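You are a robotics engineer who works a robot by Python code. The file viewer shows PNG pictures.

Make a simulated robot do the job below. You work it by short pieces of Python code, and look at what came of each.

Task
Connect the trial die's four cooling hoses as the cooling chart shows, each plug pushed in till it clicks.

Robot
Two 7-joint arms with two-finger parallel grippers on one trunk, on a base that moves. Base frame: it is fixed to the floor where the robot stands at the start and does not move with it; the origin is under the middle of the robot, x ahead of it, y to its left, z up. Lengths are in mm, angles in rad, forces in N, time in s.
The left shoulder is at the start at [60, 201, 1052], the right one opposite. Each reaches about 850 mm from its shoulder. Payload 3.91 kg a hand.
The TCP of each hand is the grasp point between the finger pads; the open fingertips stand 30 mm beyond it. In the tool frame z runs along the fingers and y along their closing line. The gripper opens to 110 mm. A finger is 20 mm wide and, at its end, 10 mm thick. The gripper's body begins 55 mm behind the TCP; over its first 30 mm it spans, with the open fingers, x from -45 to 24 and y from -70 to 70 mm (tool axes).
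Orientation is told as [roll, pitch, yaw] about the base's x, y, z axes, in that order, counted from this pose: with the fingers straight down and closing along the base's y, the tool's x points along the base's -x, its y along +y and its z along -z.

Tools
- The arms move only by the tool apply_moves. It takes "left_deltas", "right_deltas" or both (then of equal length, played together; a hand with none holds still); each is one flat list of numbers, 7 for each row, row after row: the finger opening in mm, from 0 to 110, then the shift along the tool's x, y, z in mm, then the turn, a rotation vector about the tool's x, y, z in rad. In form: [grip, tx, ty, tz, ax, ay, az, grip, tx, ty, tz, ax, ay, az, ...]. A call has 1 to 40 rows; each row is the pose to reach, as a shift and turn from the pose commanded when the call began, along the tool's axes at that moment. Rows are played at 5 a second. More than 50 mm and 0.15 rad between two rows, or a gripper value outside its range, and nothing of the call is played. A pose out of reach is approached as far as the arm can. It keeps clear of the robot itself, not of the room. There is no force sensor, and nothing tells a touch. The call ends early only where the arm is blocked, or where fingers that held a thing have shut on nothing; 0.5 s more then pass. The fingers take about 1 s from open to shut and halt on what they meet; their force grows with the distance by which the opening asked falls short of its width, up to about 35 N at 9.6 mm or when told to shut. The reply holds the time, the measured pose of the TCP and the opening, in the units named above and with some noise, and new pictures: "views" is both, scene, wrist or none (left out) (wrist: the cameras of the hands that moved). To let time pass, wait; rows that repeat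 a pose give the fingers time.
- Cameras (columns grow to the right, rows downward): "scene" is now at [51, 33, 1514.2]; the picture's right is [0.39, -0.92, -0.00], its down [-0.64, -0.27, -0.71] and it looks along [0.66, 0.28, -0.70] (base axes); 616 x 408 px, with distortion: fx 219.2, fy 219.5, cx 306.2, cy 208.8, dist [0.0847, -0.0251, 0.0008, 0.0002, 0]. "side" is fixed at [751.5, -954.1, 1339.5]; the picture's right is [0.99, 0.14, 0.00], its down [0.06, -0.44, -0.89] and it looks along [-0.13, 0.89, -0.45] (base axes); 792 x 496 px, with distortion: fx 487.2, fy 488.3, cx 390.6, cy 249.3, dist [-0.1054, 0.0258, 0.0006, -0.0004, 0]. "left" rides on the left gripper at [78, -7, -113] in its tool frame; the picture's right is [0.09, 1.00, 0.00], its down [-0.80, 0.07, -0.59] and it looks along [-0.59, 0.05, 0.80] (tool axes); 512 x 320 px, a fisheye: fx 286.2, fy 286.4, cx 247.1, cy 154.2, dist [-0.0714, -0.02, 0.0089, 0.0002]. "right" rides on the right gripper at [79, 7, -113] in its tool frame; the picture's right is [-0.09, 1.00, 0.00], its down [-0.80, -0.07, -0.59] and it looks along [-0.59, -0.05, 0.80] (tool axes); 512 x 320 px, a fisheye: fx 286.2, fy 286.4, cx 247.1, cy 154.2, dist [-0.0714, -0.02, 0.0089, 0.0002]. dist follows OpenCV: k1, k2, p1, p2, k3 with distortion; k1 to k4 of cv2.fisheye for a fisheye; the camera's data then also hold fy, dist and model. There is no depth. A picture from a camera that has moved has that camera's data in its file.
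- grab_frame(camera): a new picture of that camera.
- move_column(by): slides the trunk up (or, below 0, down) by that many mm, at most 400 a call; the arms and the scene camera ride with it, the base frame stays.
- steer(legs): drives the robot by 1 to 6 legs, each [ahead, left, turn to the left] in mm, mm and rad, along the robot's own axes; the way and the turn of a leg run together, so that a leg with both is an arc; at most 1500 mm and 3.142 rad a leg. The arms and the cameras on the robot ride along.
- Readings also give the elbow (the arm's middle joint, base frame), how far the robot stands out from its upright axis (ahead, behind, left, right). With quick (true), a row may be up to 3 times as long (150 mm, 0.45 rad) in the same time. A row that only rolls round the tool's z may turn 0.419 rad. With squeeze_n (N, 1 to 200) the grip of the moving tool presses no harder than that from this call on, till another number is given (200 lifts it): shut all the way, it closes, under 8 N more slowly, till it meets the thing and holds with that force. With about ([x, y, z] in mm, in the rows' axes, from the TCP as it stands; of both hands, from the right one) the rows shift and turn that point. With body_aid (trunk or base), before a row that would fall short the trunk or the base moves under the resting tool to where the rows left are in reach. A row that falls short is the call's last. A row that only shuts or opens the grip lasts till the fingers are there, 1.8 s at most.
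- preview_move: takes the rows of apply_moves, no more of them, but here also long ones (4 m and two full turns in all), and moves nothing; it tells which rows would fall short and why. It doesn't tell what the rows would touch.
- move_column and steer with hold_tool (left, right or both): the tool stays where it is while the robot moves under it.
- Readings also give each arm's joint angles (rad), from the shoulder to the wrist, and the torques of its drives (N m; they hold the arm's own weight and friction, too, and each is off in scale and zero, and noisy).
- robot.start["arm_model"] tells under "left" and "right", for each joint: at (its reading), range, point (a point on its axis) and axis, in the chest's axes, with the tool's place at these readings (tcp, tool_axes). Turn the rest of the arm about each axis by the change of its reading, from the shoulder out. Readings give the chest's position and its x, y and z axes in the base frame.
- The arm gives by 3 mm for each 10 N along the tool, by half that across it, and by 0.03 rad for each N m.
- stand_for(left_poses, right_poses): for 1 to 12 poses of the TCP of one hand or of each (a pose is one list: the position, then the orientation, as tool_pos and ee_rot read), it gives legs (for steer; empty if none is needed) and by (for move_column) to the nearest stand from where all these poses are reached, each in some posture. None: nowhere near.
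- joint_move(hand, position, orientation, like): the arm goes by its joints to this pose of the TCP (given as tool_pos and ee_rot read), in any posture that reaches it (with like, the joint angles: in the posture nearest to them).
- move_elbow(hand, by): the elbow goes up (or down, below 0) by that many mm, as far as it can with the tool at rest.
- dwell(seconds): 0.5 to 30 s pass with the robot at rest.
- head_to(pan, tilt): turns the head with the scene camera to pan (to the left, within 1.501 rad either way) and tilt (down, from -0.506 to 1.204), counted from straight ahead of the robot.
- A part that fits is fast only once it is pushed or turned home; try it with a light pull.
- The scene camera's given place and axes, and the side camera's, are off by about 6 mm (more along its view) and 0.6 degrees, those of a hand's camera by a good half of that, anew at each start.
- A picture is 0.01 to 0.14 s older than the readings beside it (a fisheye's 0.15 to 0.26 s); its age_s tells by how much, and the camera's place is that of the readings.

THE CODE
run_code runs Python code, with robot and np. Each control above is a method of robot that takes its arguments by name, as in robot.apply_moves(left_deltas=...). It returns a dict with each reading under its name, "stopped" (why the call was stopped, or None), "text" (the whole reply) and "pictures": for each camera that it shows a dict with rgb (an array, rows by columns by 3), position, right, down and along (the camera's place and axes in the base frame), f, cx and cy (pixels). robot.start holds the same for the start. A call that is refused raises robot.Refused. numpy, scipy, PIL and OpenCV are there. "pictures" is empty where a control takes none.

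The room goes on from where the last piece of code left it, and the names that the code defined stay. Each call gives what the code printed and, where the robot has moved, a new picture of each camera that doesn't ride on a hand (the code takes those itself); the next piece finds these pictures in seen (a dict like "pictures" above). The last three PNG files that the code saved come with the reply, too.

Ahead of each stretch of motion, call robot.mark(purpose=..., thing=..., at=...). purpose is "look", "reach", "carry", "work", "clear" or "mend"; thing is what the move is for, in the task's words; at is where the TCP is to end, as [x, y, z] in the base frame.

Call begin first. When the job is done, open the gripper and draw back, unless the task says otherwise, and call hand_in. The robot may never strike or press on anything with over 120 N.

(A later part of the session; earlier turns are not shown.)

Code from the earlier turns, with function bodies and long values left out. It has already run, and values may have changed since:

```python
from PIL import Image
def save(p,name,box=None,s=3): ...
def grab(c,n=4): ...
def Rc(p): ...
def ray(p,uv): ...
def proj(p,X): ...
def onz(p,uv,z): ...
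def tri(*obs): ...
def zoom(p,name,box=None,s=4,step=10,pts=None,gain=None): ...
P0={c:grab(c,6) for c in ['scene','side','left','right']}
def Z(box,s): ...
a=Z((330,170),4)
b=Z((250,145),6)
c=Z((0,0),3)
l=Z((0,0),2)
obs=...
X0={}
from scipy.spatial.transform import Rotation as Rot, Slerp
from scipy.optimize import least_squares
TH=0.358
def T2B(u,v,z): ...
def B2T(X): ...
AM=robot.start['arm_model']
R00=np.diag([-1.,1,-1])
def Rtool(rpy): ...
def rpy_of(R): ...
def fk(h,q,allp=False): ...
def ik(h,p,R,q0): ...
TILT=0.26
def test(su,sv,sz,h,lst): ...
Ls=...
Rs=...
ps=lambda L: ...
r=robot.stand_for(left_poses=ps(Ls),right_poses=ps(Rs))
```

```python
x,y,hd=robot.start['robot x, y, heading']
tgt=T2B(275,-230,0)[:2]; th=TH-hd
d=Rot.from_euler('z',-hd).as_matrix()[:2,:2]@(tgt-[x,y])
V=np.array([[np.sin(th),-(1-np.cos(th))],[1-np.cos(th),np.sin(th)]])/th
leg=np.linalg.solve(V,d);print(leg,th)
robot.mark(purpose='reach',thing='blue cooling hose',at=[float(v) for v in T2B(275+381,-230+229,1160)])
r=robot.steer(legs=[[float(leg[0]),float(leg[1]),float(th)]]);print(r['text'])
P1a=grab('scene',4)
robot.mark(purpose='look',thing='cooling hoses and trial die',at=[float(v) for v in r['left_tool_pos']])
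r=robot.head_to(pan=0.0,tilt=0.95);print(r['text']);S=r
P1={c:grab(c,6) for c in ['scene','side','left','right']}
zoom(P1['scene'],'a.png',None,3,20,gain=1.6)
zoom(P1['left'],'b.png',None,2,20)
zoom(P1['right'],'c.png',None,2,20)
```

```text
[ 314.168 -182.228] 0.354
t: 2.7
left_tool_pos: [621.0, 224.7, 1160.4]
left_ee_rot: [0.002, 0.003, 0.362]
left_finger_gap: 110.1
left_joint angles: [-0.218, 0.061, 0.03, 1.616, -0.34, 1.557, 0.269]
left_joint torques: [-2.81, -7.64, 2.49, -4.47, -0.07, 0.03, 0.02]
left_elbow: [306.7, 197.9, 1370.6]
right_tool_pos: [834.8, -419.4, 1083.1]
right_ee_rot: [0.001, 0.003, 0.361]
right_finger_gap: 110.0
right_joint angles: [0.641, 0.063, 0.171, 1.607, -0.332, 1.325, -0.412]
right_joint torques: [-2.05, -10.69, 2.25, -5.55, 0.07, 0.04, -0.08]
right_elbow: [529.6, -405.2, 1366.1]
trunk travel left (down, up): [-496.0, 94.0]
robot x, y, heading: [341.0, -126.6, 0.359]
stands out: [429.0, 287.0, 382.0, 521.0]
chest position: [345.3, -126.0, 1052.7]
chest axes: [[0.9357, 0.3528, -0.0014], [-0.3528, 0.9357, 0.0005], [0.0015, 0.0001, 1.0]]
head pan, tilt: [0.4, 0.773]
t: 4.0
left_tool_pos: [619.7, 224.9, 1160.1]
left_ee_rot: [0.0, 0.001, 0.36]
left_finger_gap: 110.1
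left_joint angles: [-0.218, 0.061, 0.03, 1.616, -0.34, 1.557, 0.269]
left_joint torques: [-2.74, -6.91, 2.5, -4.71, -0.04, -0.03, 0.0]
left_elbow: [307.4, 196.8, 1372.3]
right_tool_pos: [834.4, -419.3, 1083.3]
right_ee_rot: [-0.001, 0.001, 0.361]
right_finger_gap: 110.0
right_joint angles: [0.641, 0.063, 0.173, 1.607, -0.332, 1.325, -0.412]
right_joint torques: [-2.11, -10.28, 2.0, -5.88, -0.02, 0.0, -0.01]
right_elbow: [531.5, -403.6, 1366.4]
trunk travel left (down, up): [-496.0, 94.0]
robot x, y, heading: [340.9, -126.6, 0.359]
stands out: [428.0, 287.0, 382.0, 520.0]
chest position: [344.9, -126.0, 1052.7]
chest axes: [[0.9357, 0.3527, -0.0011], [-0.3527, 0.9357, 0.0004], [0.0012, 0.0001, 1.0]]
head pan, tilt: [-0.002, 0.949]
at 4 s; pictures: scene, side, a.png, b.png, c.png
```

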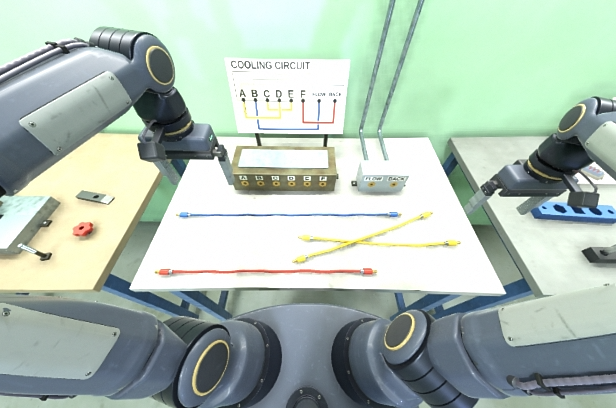

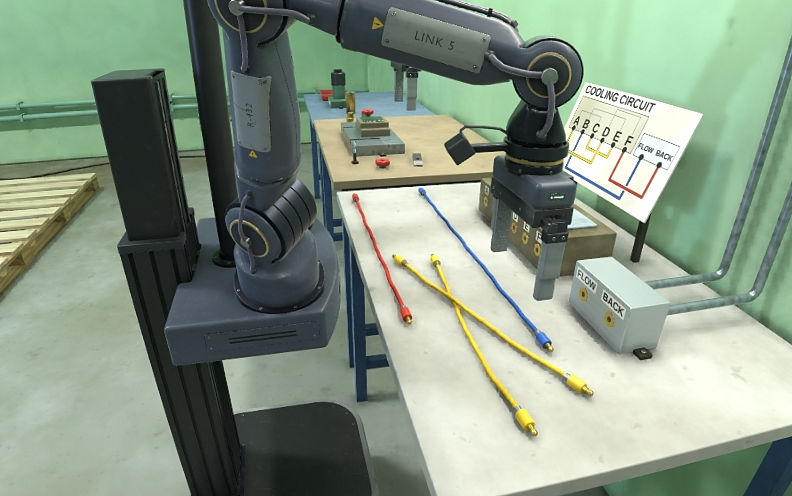

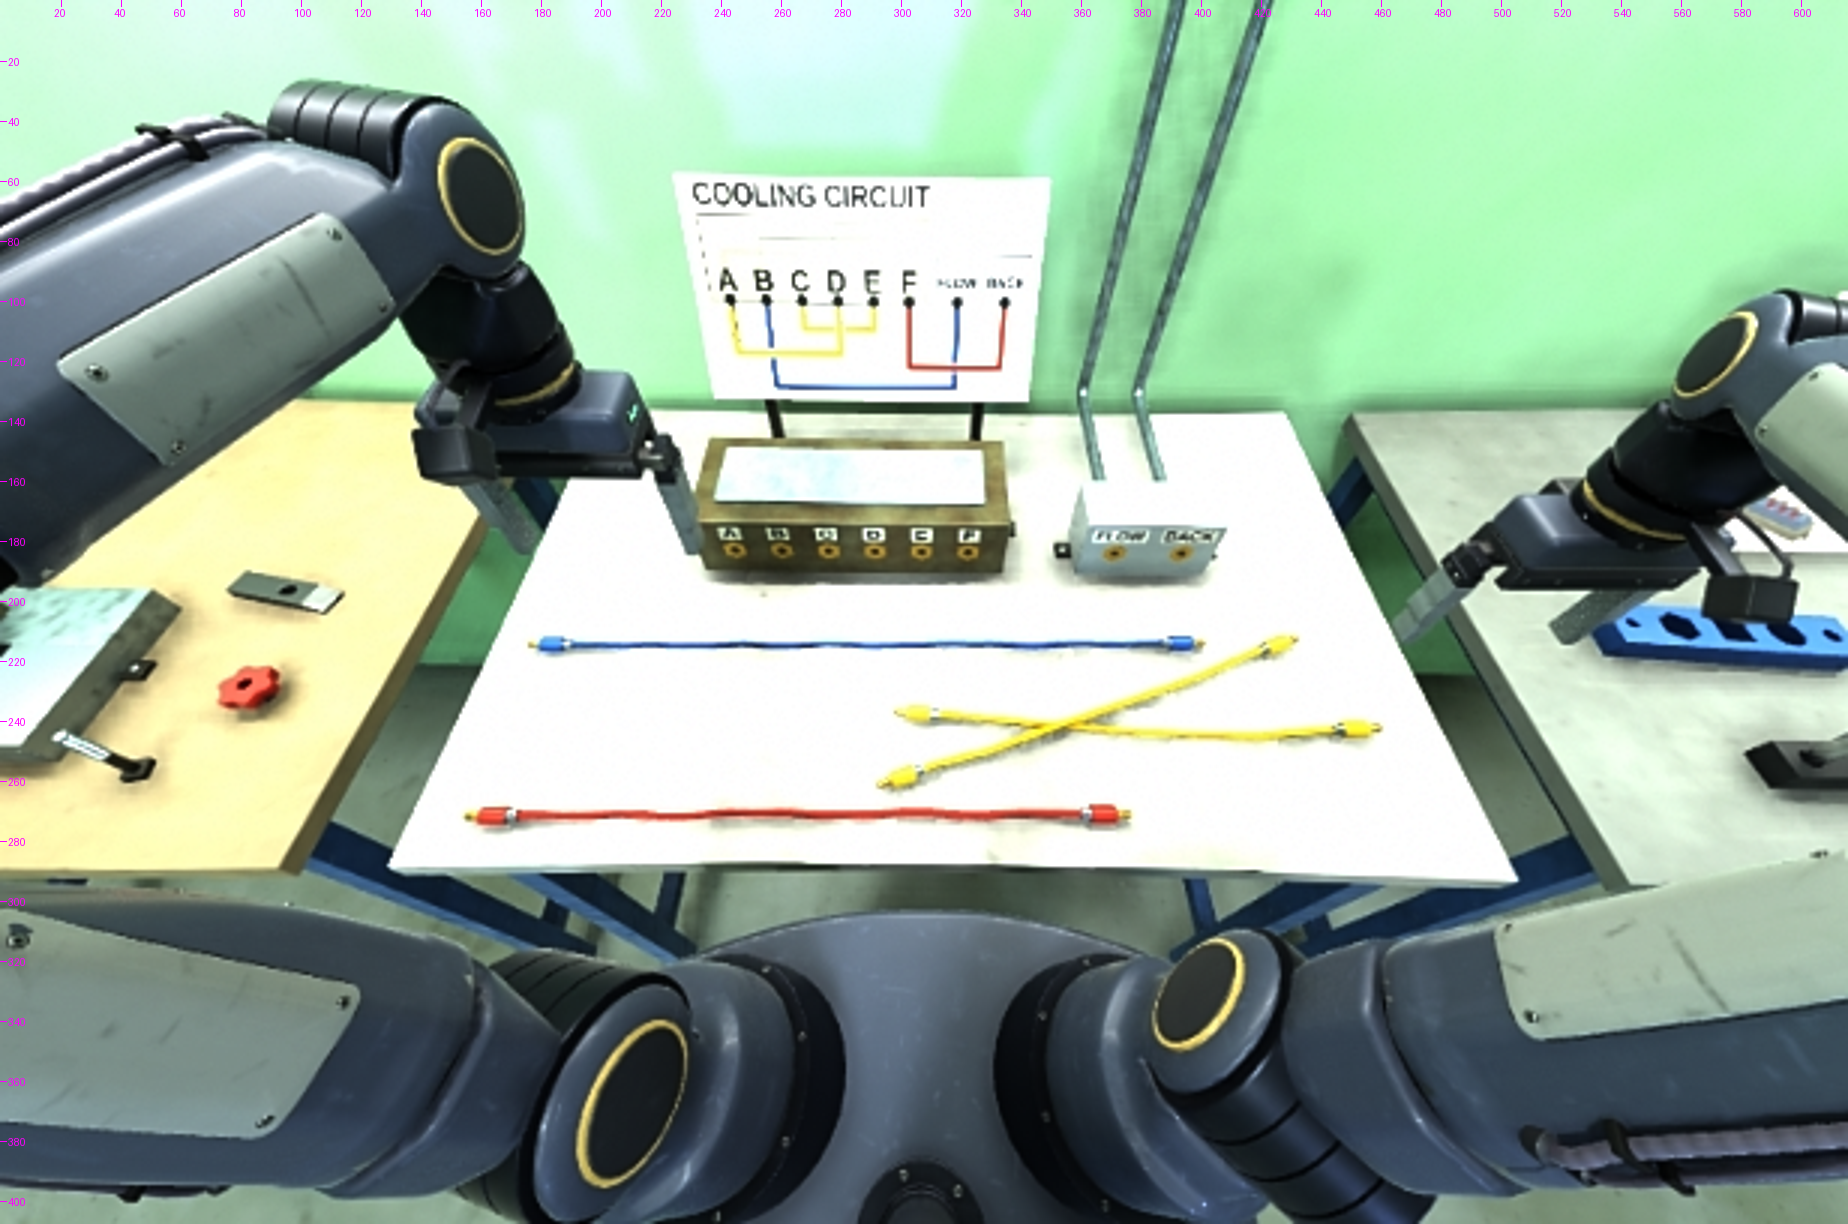

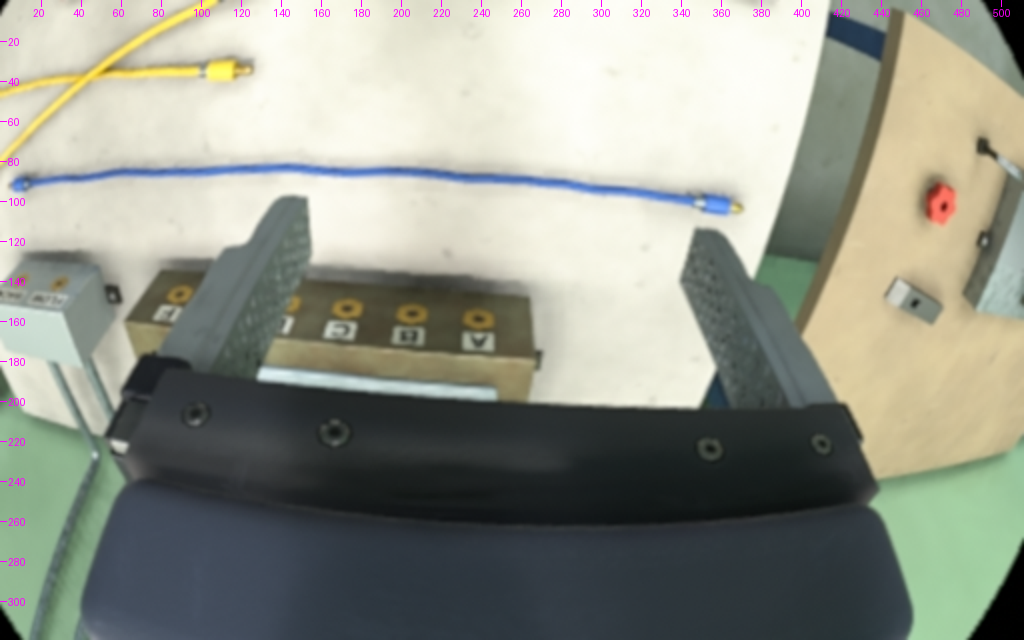

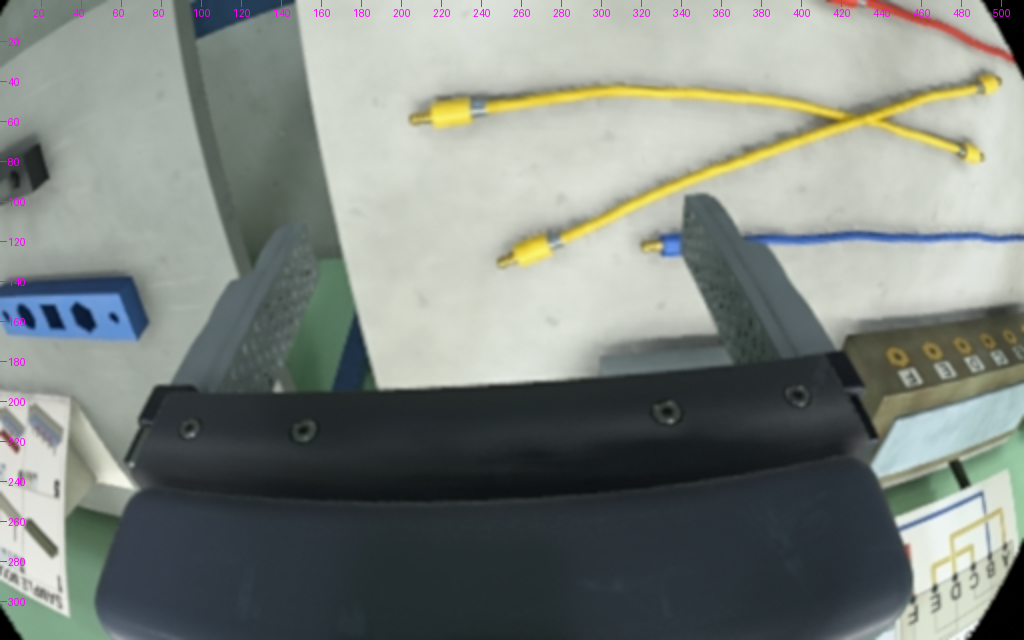

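```python
def pose(r,h): return np.array(r[h+'_tool_pos']),Rtool(r[h+'_ee_rot'])
for h in ['left','right']:
    p,R=pose(S,h); print(h,R.T@(P1[h]['position']-p),'\n',Rc(P1[h])@R)
    for i in range(3):
        q=robot.grab_frame(camera=h)['pictures'][h];print(q['position'],q['along'])
    pts=[p+R@np.array([x,y,z]) for x in (-10,10) for y in (-55,55) for z in (30,10,-10,-30)]
    zoom(P1[h],h+'.png',(70,80,430,240),5,10,pts=proj(P1[h],pts),gain=.7)
zoom(P1['scene'],'a.png',(145,165,465,285),6,10,gain=1.6)
```

```text
left [  77.431   -9.257 -113.623] 
 [[ 0.089  0.996 -0.001]
 [-0.802  0.071 -0.594]
 [-0.591  0.053  0.805]]
[ 550.6  189.  1273.8] [ 0.534  0.258 -0.805]
[ 550.6  189.  1273.8] [ 0.534  0.258 -0.805]
[ 550.6  189.  1273.8] [ 0.534  0.258 -0.805]
right [  78.086    4.848 -112.427] 
 [[-0.088  0.996 -0.001]
 [-0.802 -0.072 -0.593]
 [-0.591 -0.051  0.805]]
[ 759.7 -442.2 1195.8] [ 0.57   0.16  -0.806]
[ 759.7 -442.2 1195.8] [ 0.57   0.16  -0.806]
[ 759.7 -442.2 1195.8] [ 0.57   0.16  -0.806]
at 4 s; pictures: left.png, right.png, a.png
```

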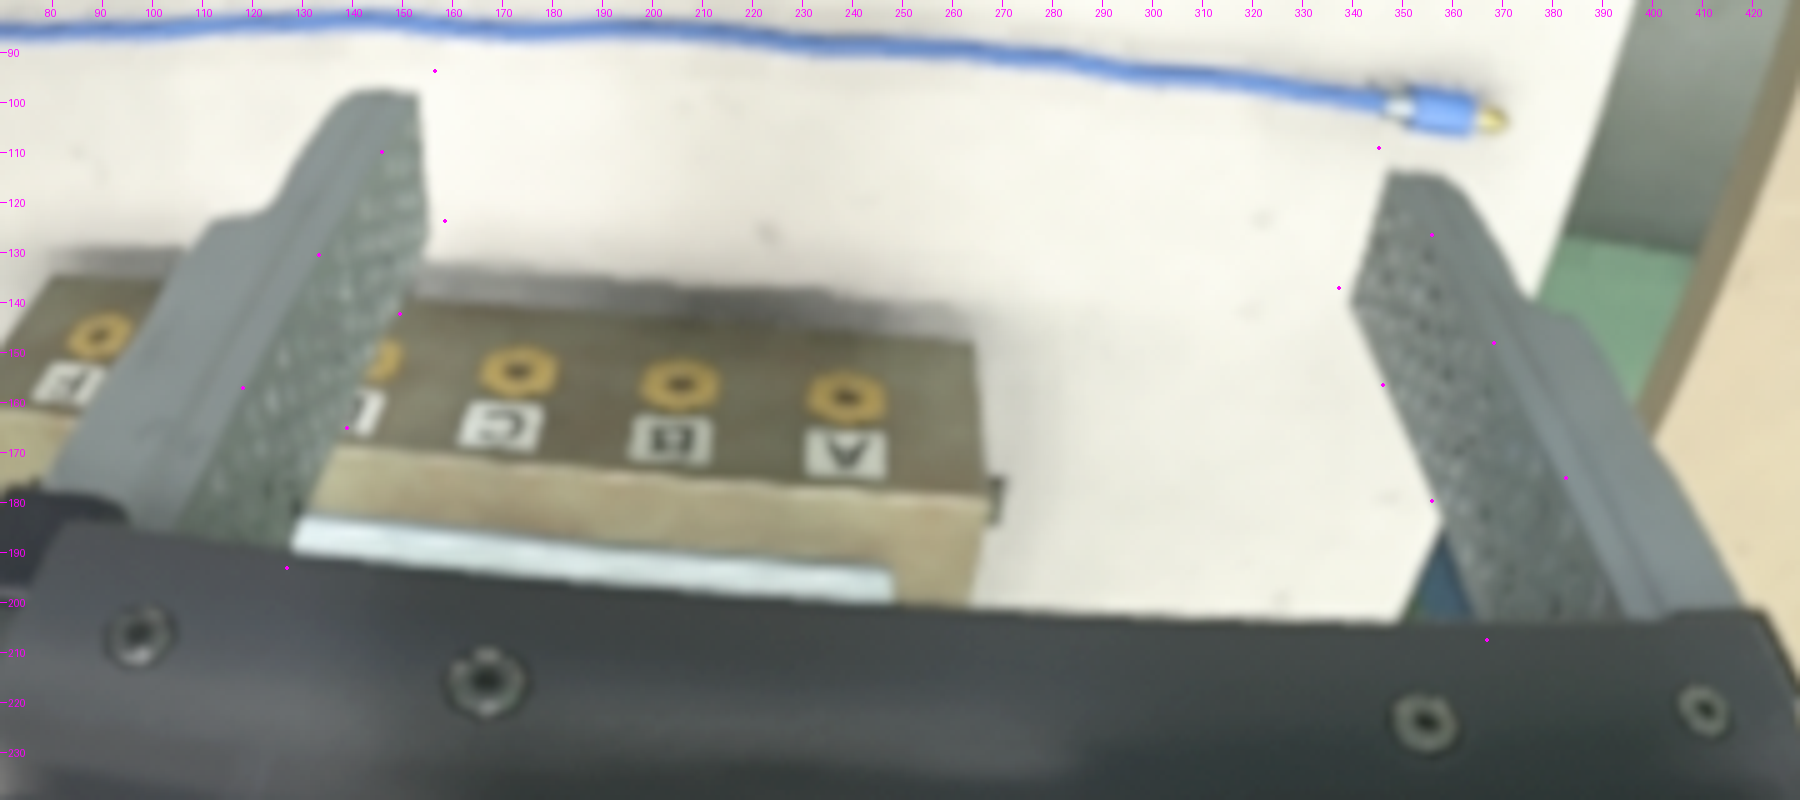

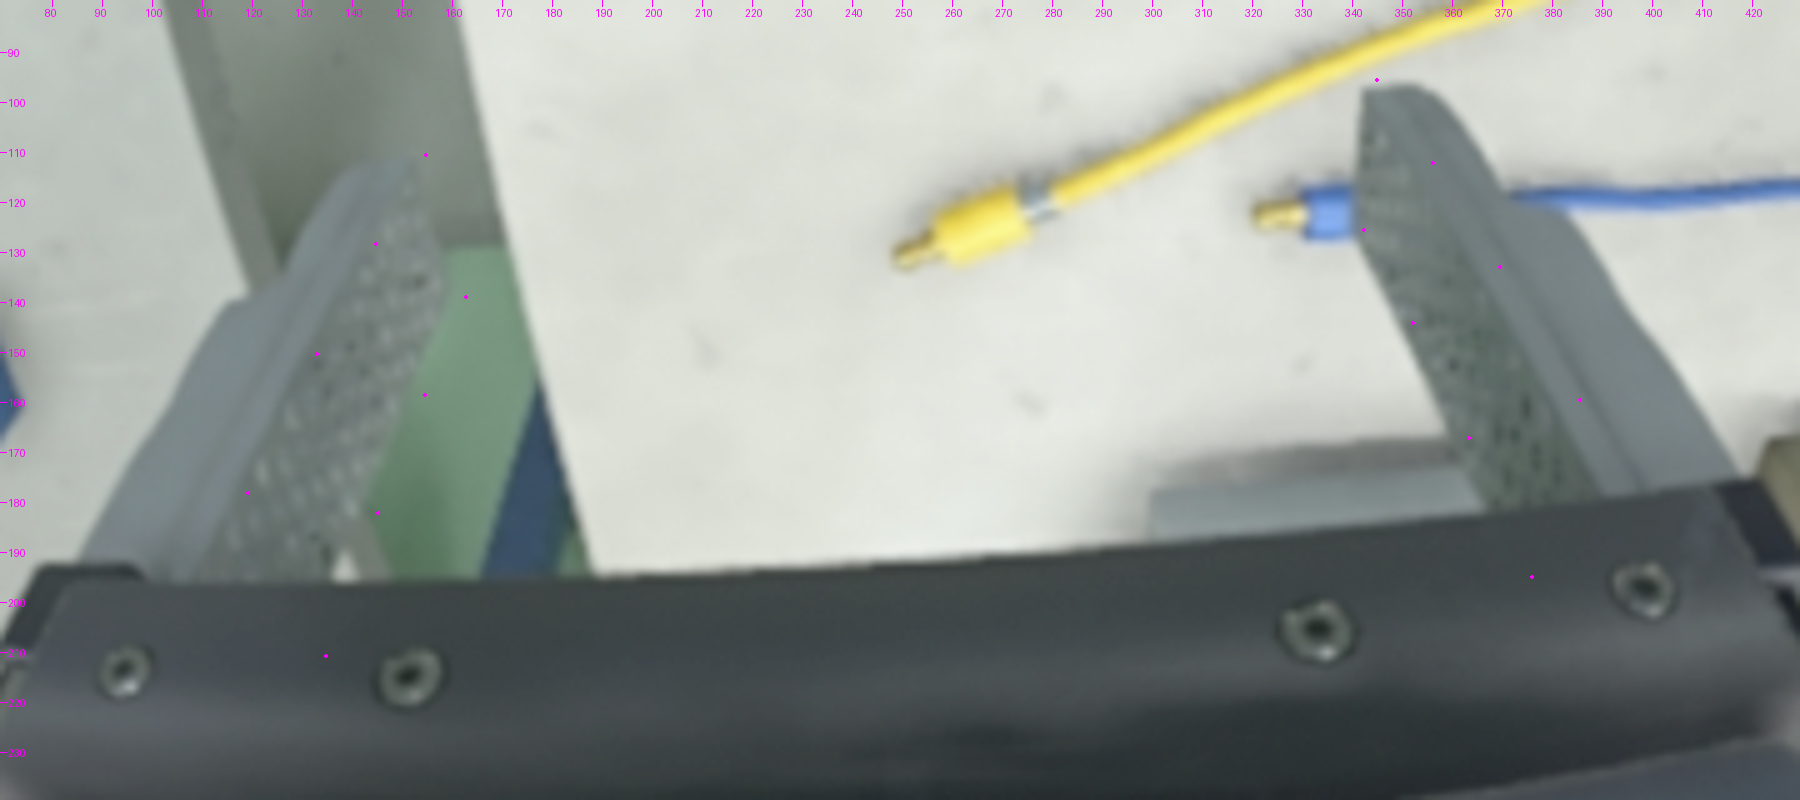

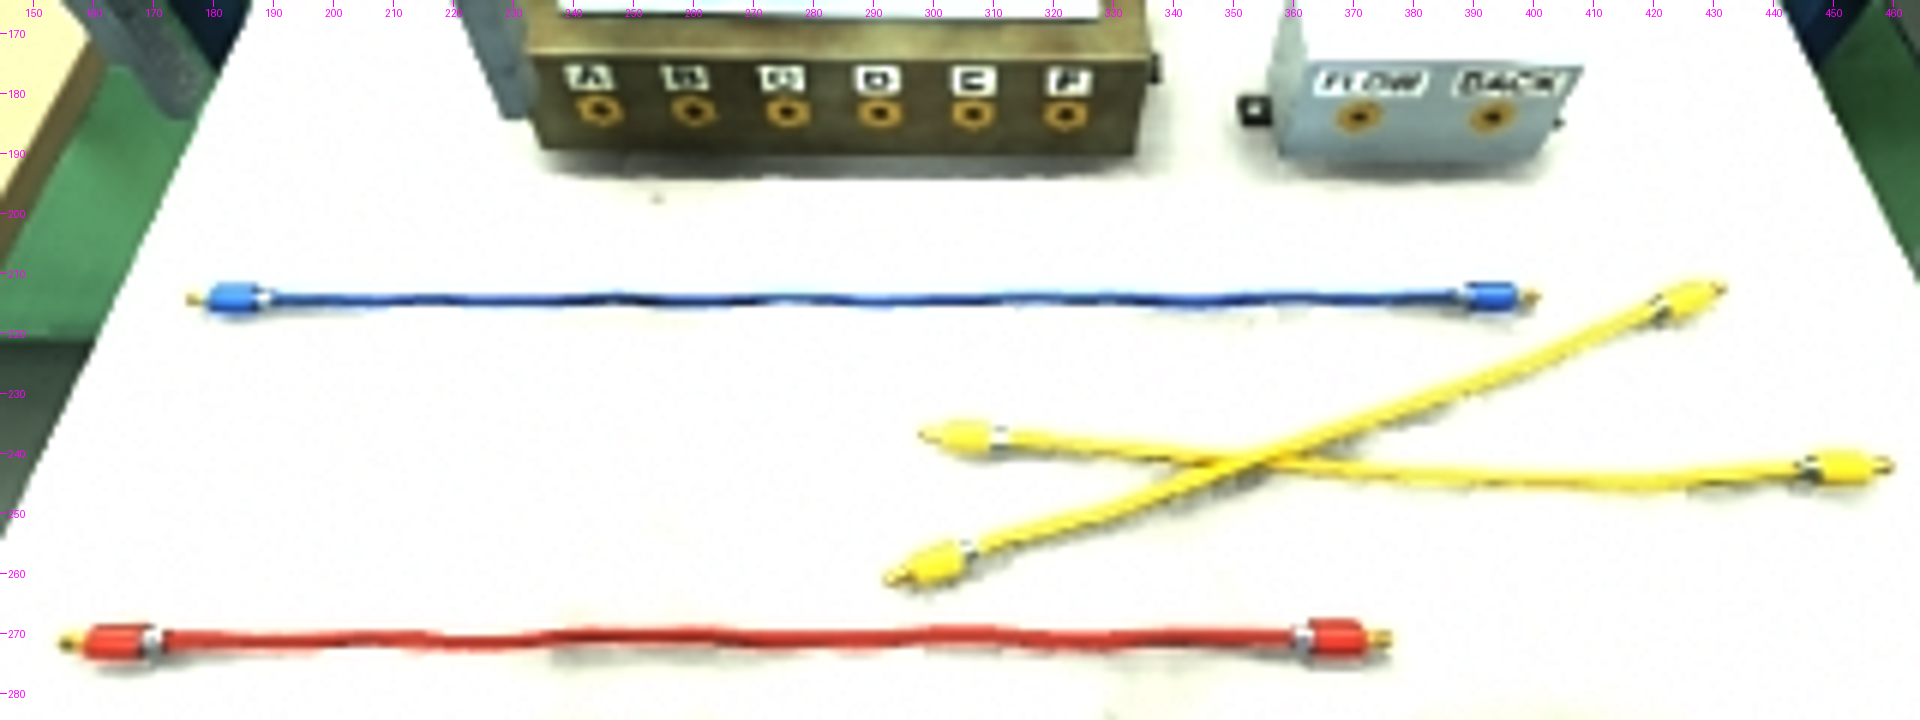

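```python
OB=[]  # (cam, picture, name, uv, sigma)
for k,o in obs.items():
    for cam,uv in o.items():
        if (k,cam) in [('y1L','left'),('bluL','left')] or k.startswith(('die','man')): continue
        OB.append((cam,P0[cam],k,uv,0.5))
OB.append(('left',P0['left'],'y2L',c(415,535),1.0))
s=Z((145,165),6)
for k,xy in dict(A=(600,110),B=(694,111),C=(787,112),D=(880,113),E=(973,114),F=(1066,115),FLOW=(1359,117),BACK=(1493,117),bluL=(233,298),bluR=(1492,297),y2L=(966,436),y2R=(1845,467),y1L=(936,565),y1R=(1687,298),redL=(117,642),redR=(1338,638)).items(): OB.append(('scene',P1['scene'],k,s(*xy),0.4))
s=Z((70,80),5)
for k,xy in dict(A=(847,397),B=(681,384),C=(519,371),F=(101,336),bluL=(1443,113)).items(): OB.append(('left',P1['left'],k,s(*xy),0.5))
for k,xy in dict(y2L=(221,70),bluR=(19,184),FLOW=(59,284)).items(): OB.append(('left',P1['left'],k,l(*xy),0.8))
OB.append(('right',P1['right'],'y1R',s(982,226),0.6))
for k,xy in dict(y2R=(451,112),y1L=(989,84),y2L=(972,153),F=(897,357),E=(933,351),D=(963,346),C=(988,341)).items(): OB.append(('right',P1['right'],k,l(*xy),0.8))
# hand cameras in tool frame
TC={}
for h,pos,sg in [('left',[78,-7,-113.2],1),('right',[78.6,7,-112.8],-1)]:
    M=np.array([[sg*0.0885,0.9961,0],[-0.802,sg*0.0712,-0.593],[-0.5907,sg*0.0525,0.8052]]);U,_,Vt=np.linalg.svd(M);M=U@Vt
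    TC[h]=dict(P1[h],position=np.array(pos,float),right=M[0],down=M[1],along=M[2])
FO={'left':dict(f=[s(418,93),s(430,235),s(1388,171),s(1349,303)],s=[s(139,635),s(487,681),s(1425,722),s(1705,710)]),
    'right':dict(f=[s(412,158),s(450,290),s(1363,87),s(1352,232)],s=[s(125,671),s(409,677),s(1318,630),s(1644,589)])}
CAL={c_:np.zeros(6) for c_ in ['scene','side','left','right']}
def cor(cam,p,cal=None):
    k=(CAL if cal is None else cal)[cam];R=Rc(p);R2=Rot.from_rotvec(k[3:]).as_matrix()@R
    return dict(p,position=p['position']+R.T@k[:3],right=R2[0],down=R2[1],along=R2[2])
SOCK=['A','B','C','D','E','F','FLOW','BACK']
XW={k:X0[k].copy() for k in X0}
def BA(verbose=True):
    global CAL,EX
    names=sorted({o[2] for o in OB}); cams=list(CAL)
    pics=list({id(o[1]):0 for o in OB if o[0]!='side'})
    x0=np.r_[np.concatenate([CAL[c_] for c_ in cams]),24,25,55,-60,30,10,np.concatenate([XW[n] for n in names]),np.zeros(6*len(pics))]
    n0=30+3*len(names)
    G={}
    for o in OB: G.setdefault(id(o[1]),[]).append(o)
    def f(x,show=False):
        cal={c_:x[6*i:6*i+6] for i,c_ in enumerate(cams)};ex=x[24:30];X=dict(zip(names,x[30:n0].reshape(-1,3)));res=[]
        pe=dict(zip(pics,x[n0:].reshape(-1,6)))
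        for i,g in G.items():
            cam=g[0][0]; p=cor(cam,g[0][1],{cam:cal[cam]+pe.get(i,0)})
            e=proj(p,np.array([X[o[2]] for o in g]))-np.array([o[3] for o in g]);res.append((e/np.array([o[4] for o in g])[:,None]).ravel())
            if show:
                bad=[(o[2],ee.round(1).tolist()) for o,ee in zip(g,e) if np.abs(ee).max()>1.8*o[4]]
                if bad: print(cam,bad)
        for h in FO:
            T=[[ex[5],-55,ex[4]],[-ex[5],-55,ex[4]],[ex[5],55,ex[4]],[-ex[5],55,ex[4]]]+[[ex[0],y,ex[3]] for y in (-ex[2],-ex[1],ex[1],ex[2])]
            e=proj(cor(h,TC[h],cal),np.array(T))-np.array(FO[h]['f']+FO[h]['s']);res.append(e.ravel()/.6)
            if show: print(h,'fingers',np.abs(e).max().round(1))
        res.append([(ex[4]-30)/.5,(ex[5]-10)/.5])
        for c_ in cams: res.append(cal[c_]/(np.array([3,3,3,.005,.005,.005]) if c_ in FO else np.array([5,5,8,.009,.009,.009])))
        res.append((x[n0:].reshape(-1,6)/[.5,.5,.5,.001,.001,.001]).ravel())
        zs=np.array([X[k][2] for k in SOCK]);res.append((zs-zs.mean())/.2)
        Q=np.array([X[k] for k in SOCK[:6]]);res.append(np.diff(Q,2,axis=0).ravel()/.2)
        zp=np.array([X[k][2] for k in names if k[-1] in 'LR' and len(k)>1]);res.append((zp-zp.mean())/.4)
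        return np.concatenate(res)
    r=least_squares(f,x0,x_scale='jac',loss='soft_l1',f_scale=2,max_nfev=25);x=r.x;f(x,verbose)
    CAL={c_:x[6*i:6*i+6] for i,c_ in enumerate(cams)};EX=x[24:30]
    sd=np.sqrt(np.diag(np.linalg.inv(r.jac.T@r.jac)))
    for i,n in enumerate(names):
        XW[n]=x[30+3*i:33+3*i]
        if verbose: print(n,B2T(XW[n]).round(1),sd[30+3*i:33+3*i].round(1))
    if verbose: print(CAL,EX)
BA()
```

```text
right [('y1L', [-0.2, 1.0])]
left [('y2L', [1.5, -0.5])]
left fingers 0.3
right fingers 0.7
A [895.7  -0.4 862. ] [1.5 1.3 1.8]
B [895.2 -60.3 862. ] [1.4 1.2 1.8]
BACK [ 891.  -572.1  861.9] [1.7 1.4 1.8]
C [ 894.7 -120.2  862. ] [1.4 1.1 1.8]
D [ 894.2 -180.   862. ] [1.4 1.1 1.8]
E [ 893.8 -239.9  862. ] [1.4 1.1 1.8]
F [ 893.3 -299.8  861.9] [1.5 1.2 1.8]
FLOW [ 891.9 -487.9  862. ] [1.6 1.4 1.8]
bluL [773.3 206.1 827.3] [1.5 1.8 1.7]
bluR [ 776.7 -558.1  827.1] [1.5 1.3 1.7]
redL [564.  194.7 827.3] [1.3 1.5 1.7]
redR [ 562.6 -429.3  827.4] [1.4 1.2 1.7]
y1L [ 599.9 -218.6  827.3] [1.3 1.3 1.7]
y1R [ 774.2 -671.3  827.3] [1.5 1.1 1.7]
y2L [ 678.4 -235.5  827.4] [1.3 1.2 1.7]
y2R [ 662.3 -719.7  827.5] [1.4 1.1 1.7]
{'scene': array([-0.207,  2.998, -4.149,  0.006, -0.002,  0.001]), 'side': array([-2.29 ,  0.6  , -1.496,  0.004, -0.006,  0.007]), 'left': array([-3.065, -3.14 ,  4.243,  0.007, -0.007, -0.001]), 'right': array([-0.214, -0.161,  0.593,  0.003, -0.002,  0.005])} [ 22.234  25.108  45.72  -61.845  29.859   9.417]
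at 4 s; pictures: none, as the robot has not moved
```

```python
from scipy.interpolate import PchipInterpolator, CubicSpline
ZG=24.0
def Rg(yaw,tilt=None): return Rtool([0,-(TILT if tilt is None else tilt),yaw+TH])
def gpose(u,v,z,yaw,tilt=None):
    R=Rg(yaw,tilt); return T2B(u,v,z)-R[:,2]*ZG,R
def gstate(p,R):
    e=rpy_of(R); return np.r_[B2T(p+R[:,2]*ZG),e[2]-TH,-e[1]]
CMD={h:(np.array(S[h+'_tool_pos']),Rtool([0,0.001,0.3605])) for h in ['left','right']}
GRIP={'left':110.,'right':110.}
def curve(h,wps):
    W=np.array([gstate(*CMD[h])]+[list(w)+[TILT]*(5-len(w)) for w in wps],float)
    d=np.maximum(np.maximum(np.linalg.norm(np.diff(W[:,:3],axis=0),axis=1),300*np.linalg.norm(np.diff(W[:,3:],axis=0),axis=1)),1e-3)
    t=np.r_[0,np.cumsum(d)]; return W,t
def plan(paths,grip=None,step=40,sync=False,nmin=2):
    C={h:curve(h,w) for h,w in paths.items()}
    if sync:
        t=np.r_[0,np.cumsum(np.max([np.diff(C[h][1]) for h in C],0))];C={h:(C[h][0],t) for h in C}
    F={h:PchipInterpolator(t/t[-1],W) for h,(W,t) in C.items()}
    n=max(nmin,int(np.ceil(max(t[-1] for W,t in C.values())/step)))
    while True:
        w=np.minimum(1,np.minimum(np.arange(1,n+1)/2.5,np.arange(n,0,-1)/3.0));ss=np.cumsum(w)/w.sum()
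        out={};ends={};ok=True
        for h in F:
            p0,R0=CMD[h];pp,Rp=p0,R0;rows=[]
            g1=GRIP[h] if not grip or h not in grip else grip[h]
            for s_ in ss:
                p,R=gpose(*F[h](min(s_,1)))
                if np.linalg.norm(p-pp)>min(49,step*1.25) or Rot.from_matrix(Rp.T@R).magnitude()>.147: ok=False
                pp,Rp=p,R
                rows+=[g1]+list(R0.T@(p-p0))+list(Rot.from_matrix(R0.T@R).as_rotvec())
            out[h+'_deltas']=[float(v) for v in rows];ends[h]=(pp,Rp,g1)
        if ok: return out,ends,n
        n+=1
LOG=[]
def report(r,hs):
    print('t',r['t'],'stopped',r['stopped'])
    for h in hs: print(h,'meas',gstate(*pose(r,h)).round(3),'roll',r[h+'_ee_rot'][0],'cmd',gstate(*CMD[h]).round(3),'gap',r[h+'_finger_gap'],'\n  q',r[h+'_joint angles'],'tq',r[h+'_joint torques'])
    print('chest',r['chest position'])
def go(paths,grip=None,step=40,sync=False,nmin=2,check=True,**kw):
    global S
    out,ends,n=plan(paths,grip,step,sync,nmin)
    r=robot.apply_moves(**out,**kw);S=r
    for h,(p,R,g) in ends.items(): CMD[h]=(p,R);GRIP[h]=g
    LOG.append((r,dict(CMD)));print('rows',n);report(r,paths)
    if r['stopped']: print(r['text']); raise RuntimeError('stopped')
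    return r
def prev(paths,**k):
    out,ends,n=plan(paths,**k);print(n,robot.preview_move(**out)['text'])
def mark(purpose,thing,w): robot.mark(purpose=purpose,thing=thing,at=[float(v) for v in gpose(*w)[0]])
paths={'left':[(750,170,1000,1.2,.22),(773.3,205,887,1.57)],'right':[(750,-575,985,-1.2,.22),(776.7,-557,887,-1.57)]}
prev(paths,grip={'left':50,'right':50})
```

```text
14 every row is in reach
at 4 s; pictures: scene, side
```

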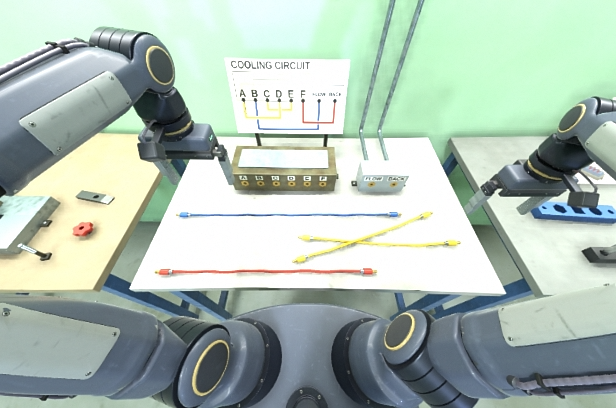

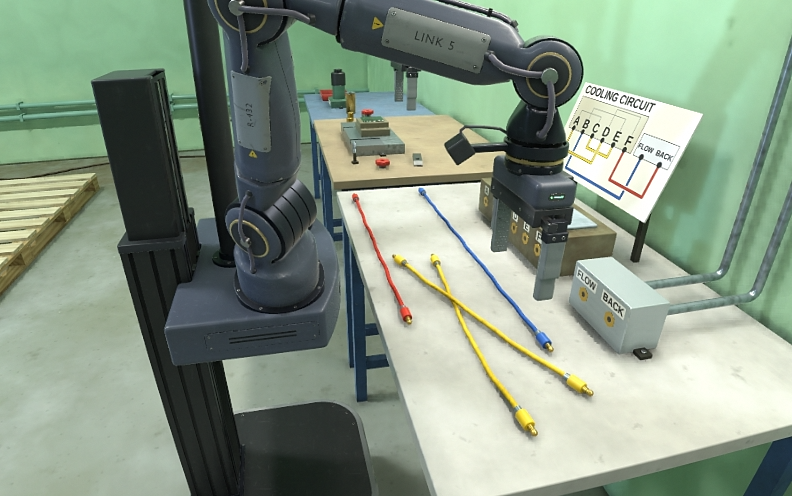

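```python
mark('reach','blue cooling hose plugs',paths['left'][-1])
go(paths,grip={'left':50,'right':50})
P2={c_:grab(c_,4) for c_ in ['left','right']}
for h,k in [('left','bluL'),('right','bluR')]:
    p,R=pose(S,h); print(h,R.T@(P2[h]['position']-p),'\n',Rc(P2[h])@R)
    zoom(P2[h],h+'.png',(0,0,512,230),3,20,pts=proj(cor(h,P2[h]),np.array([XW[k],XW['y1R'],XW['y2R'],XW['BACK']])))
```

```text
rows 14
t 8.0 stopped None
left meas [772.324 204.413 887.007   1.568   0.26 ] roll 0.001 cmd [773.3  205.   887.     1.57   0.26] gap 49.9 
  q [0.075, 0.635, -0.386, 1.515, -0.463, 0.846, 1.48] tq [-5.92, -15.85, 0.81, -3.95, -0.32, 0.01, -0.02]
right meas [ 774.772 -555.643  886.219   -1.568    0.262] roll -0.002 cmd [ 776.7  -557.    887.     -1.57    0.26] gap 50.1 
  q [0.143, 0.625, 0.084, 1.649, -0.815, 0.998, 2.0] tq [-5.02, -13.86, 2.69, -4.81, -0.22, 0.11, -0.02]
chest [346.2, -124.5, 1051.9]
left [  77.751   -8.534 -111.442] 
 [[ 0.09   0.996 -0.001]
 [-0.8    0.071 -0.596]
 [-0.593  0.054  0.803]]
right [  78.617    7.045 -112.62 ] 
 [[-0.089  0.996  0.002]
 [-0.8   -0.071 -0.595]
 [-0.593 -0.054  0.804]]
at 8 s; pictures: scene, side, left.png, right.png
```

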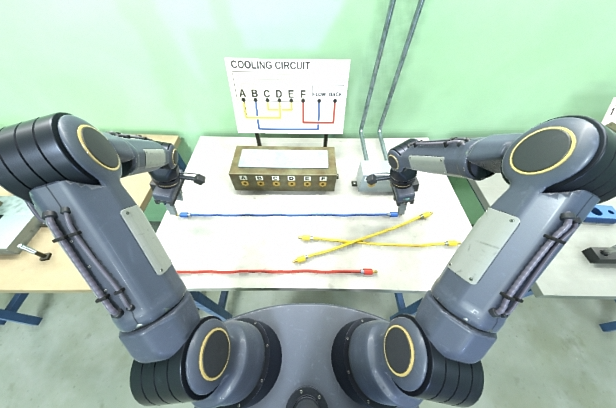

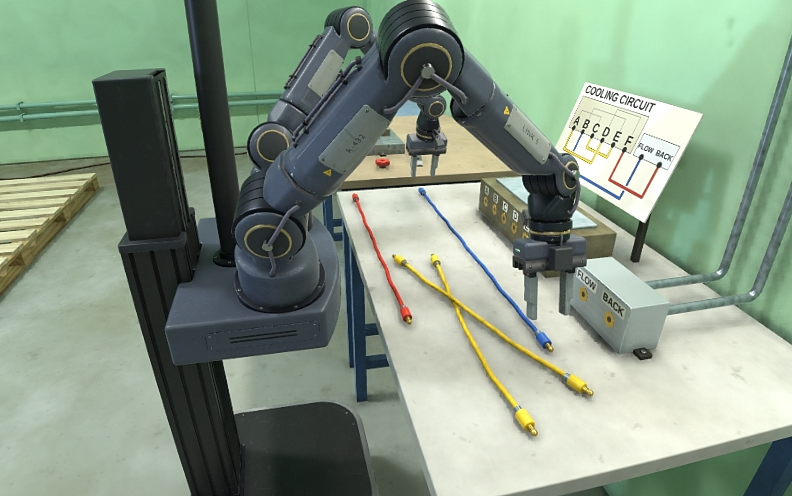

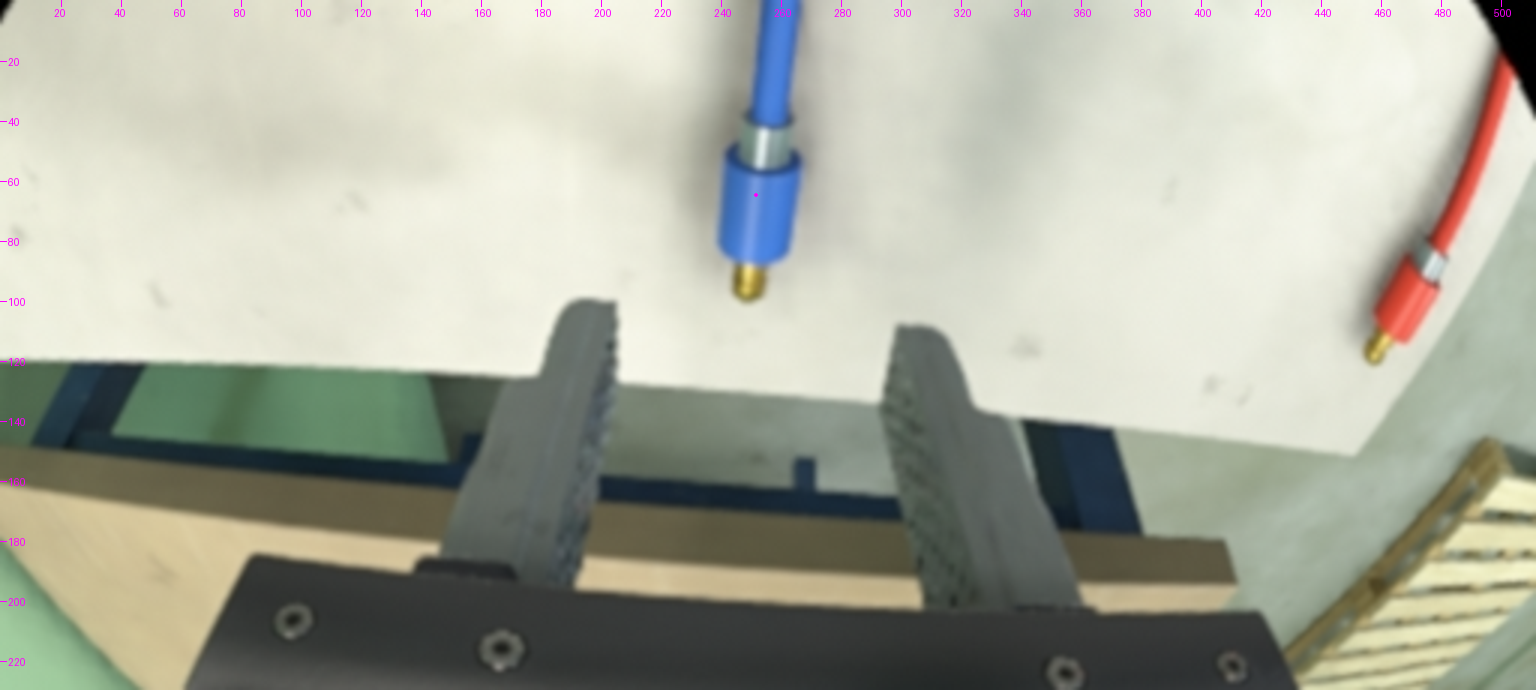

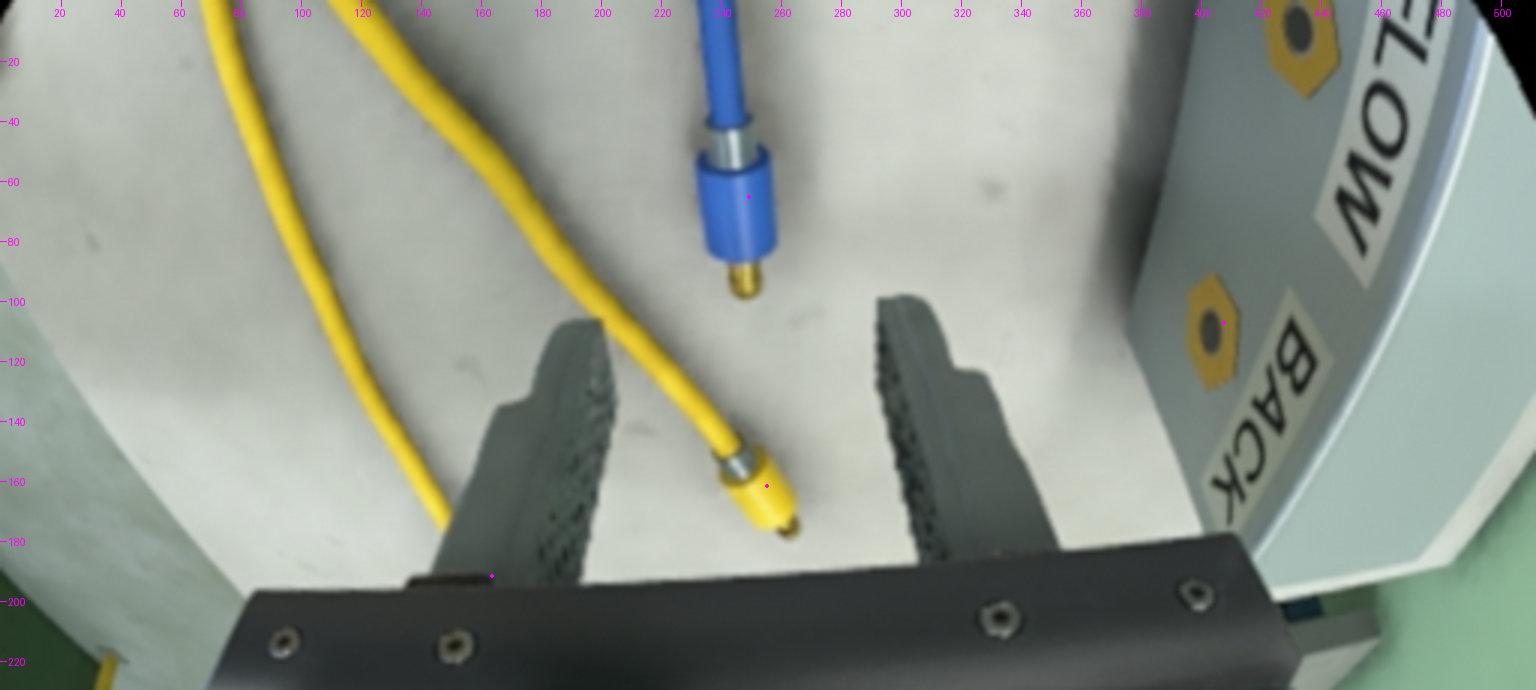

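```python
from scipy.ndimage import map_coordinates, gaussian_filter, label
from scipy.spatial import ConvexHull
def chroma(p,col):
    a=p['rgb'].astype(float);r,g,b=a[...,0],a[...,1],a[...,2]
    return {'b':b-r,'y':(r+g)/2-b,'r':r-(g+b)/2}[col]
def cyl(C,ax,r,a0,a1,n=48):
    e1=np.cross(ax,[0.01,0.02,1]);e1/=np.linalg.norm(e1);e2=np.cross(ax,e1);t=np.linspace(0,2*np.pi,n,endpoint=False)
    ring=r*(np.cos(t)[:,None]*e1+np.sin(t)[:,None]*e2);return np.r_[C+a0*ax+ring,C+a1*ax+ring]
def axis(yaw,pitch=0): return np.array([np.cos(yaw+TH)*np.cos(pitch),np.sin(yaw+TH)*np.cos(pitch),np.sin(pitch)])
for k,xy in dict(bluL=(760,202),redL=(1407,304)).items(): OB.append(('left',P2['left'],k,c(*xy),0.6))
for k,xy in dict(bluR=(737,201),y1R=(759,490),BACK=(1211,331),FLOW=(1299,31)).items(): OB.append(('right',P2['right'],k,c(*xy),0.6))
BA()
ims=[]
for h,k,yw in [('left','bluL',1.57),('right','bluR',-1.57)]:
    p=cor(h,P2[h]);ax=axis(yw)
    ims.append(zoom(p,None,(215,25,285,110),10,10,pts=proj(p,np.r_[cyl(XW[k],ax,10,-16,16,24),cyl(XW[k],ax,4.5,32,32,12)])))
def hcat(ims,name):
    W=sum(i.width for i in ims);im=Image.new('RGB',(W,max(i.height for i in ims)));x=0
    for i in ims: im.paste(i,(x,0));x+=i.width
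    im.save(name)
hcat(ims,'a.png')
p=cor('right',P1['right']);ax=axis(-1.52)
zoom(p,'b.png',(195,35,260,75),14,10,pts=proj(p,np.r_[cyl(XW['y2R'],ax,10,-16,16,24),cyl(XW['y2R'],ax,4.5,32,36,12)]))
```

```text
right [('y1L', [-0.2, 0.9])]
left [('y2L', [1.5, -0.6])]
left fingers 0.6
right fingers 0.6
A [894.1  -0.6 863.1] [1.  0.9 1.1]
B [893.6 -60.5 863.1] [0.9 0.8 1.1]
BACK [ 888.1 -573.   863.1] [1.  0.8 1.1]
C [ 893.  -120.3  863.1] [0.8 0.7 1.1]
D [ 892.5 -180.2  863.1] [0.8 0.7 1.1]
E [ 892.  -240.   863.1] [0.9 0.8 1.1]
F [ 891.5 -299.9  863.1] [0.9 0.9 1.1]
FLOW [ 889.1 -489.4  863.1] [1.  0.7 1.1]
bluL [772.3 206.  828.4] [0.6 0.8 1. ]
bluR [ 774.5 -557.8  828.2] [0.7 0.8 1. ]
redL [563.  196.  828.4] [1.  0.8 1. ]
redR [ 561.  -428.9  828.4] [1.  1.1 1. ]
y1L [ 598.4 -218.4  828.4] [1.  1.1 1. ]
y1R [ 772.1 -671.3  828.4] [0.7 0.9 1. ]
y2L [ 677.  -235.4  828.4] [0.9 1.  1. ]
y2R [ 660.3 -719.6  828.5] [0.9 1.  1. ]
{'scene': array([-0.779,  2.729, -6.296,  0.007, -0.002, -0.001]), 'side': array([-3.354,  0.559, -1.323,  0.003, -0.006,  0.005]), 'left': array([-2.961, -2.696,  3.586,  0.005, -0.007, -0.001]), 'right': array([-0.366,  0.258, -0.037,  0.001, -0.003,  0.005])} [ 22.726  24.945  45.426 -62.814  29.664   9.446]
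at 8 s; pictures: a.png, b.png
```

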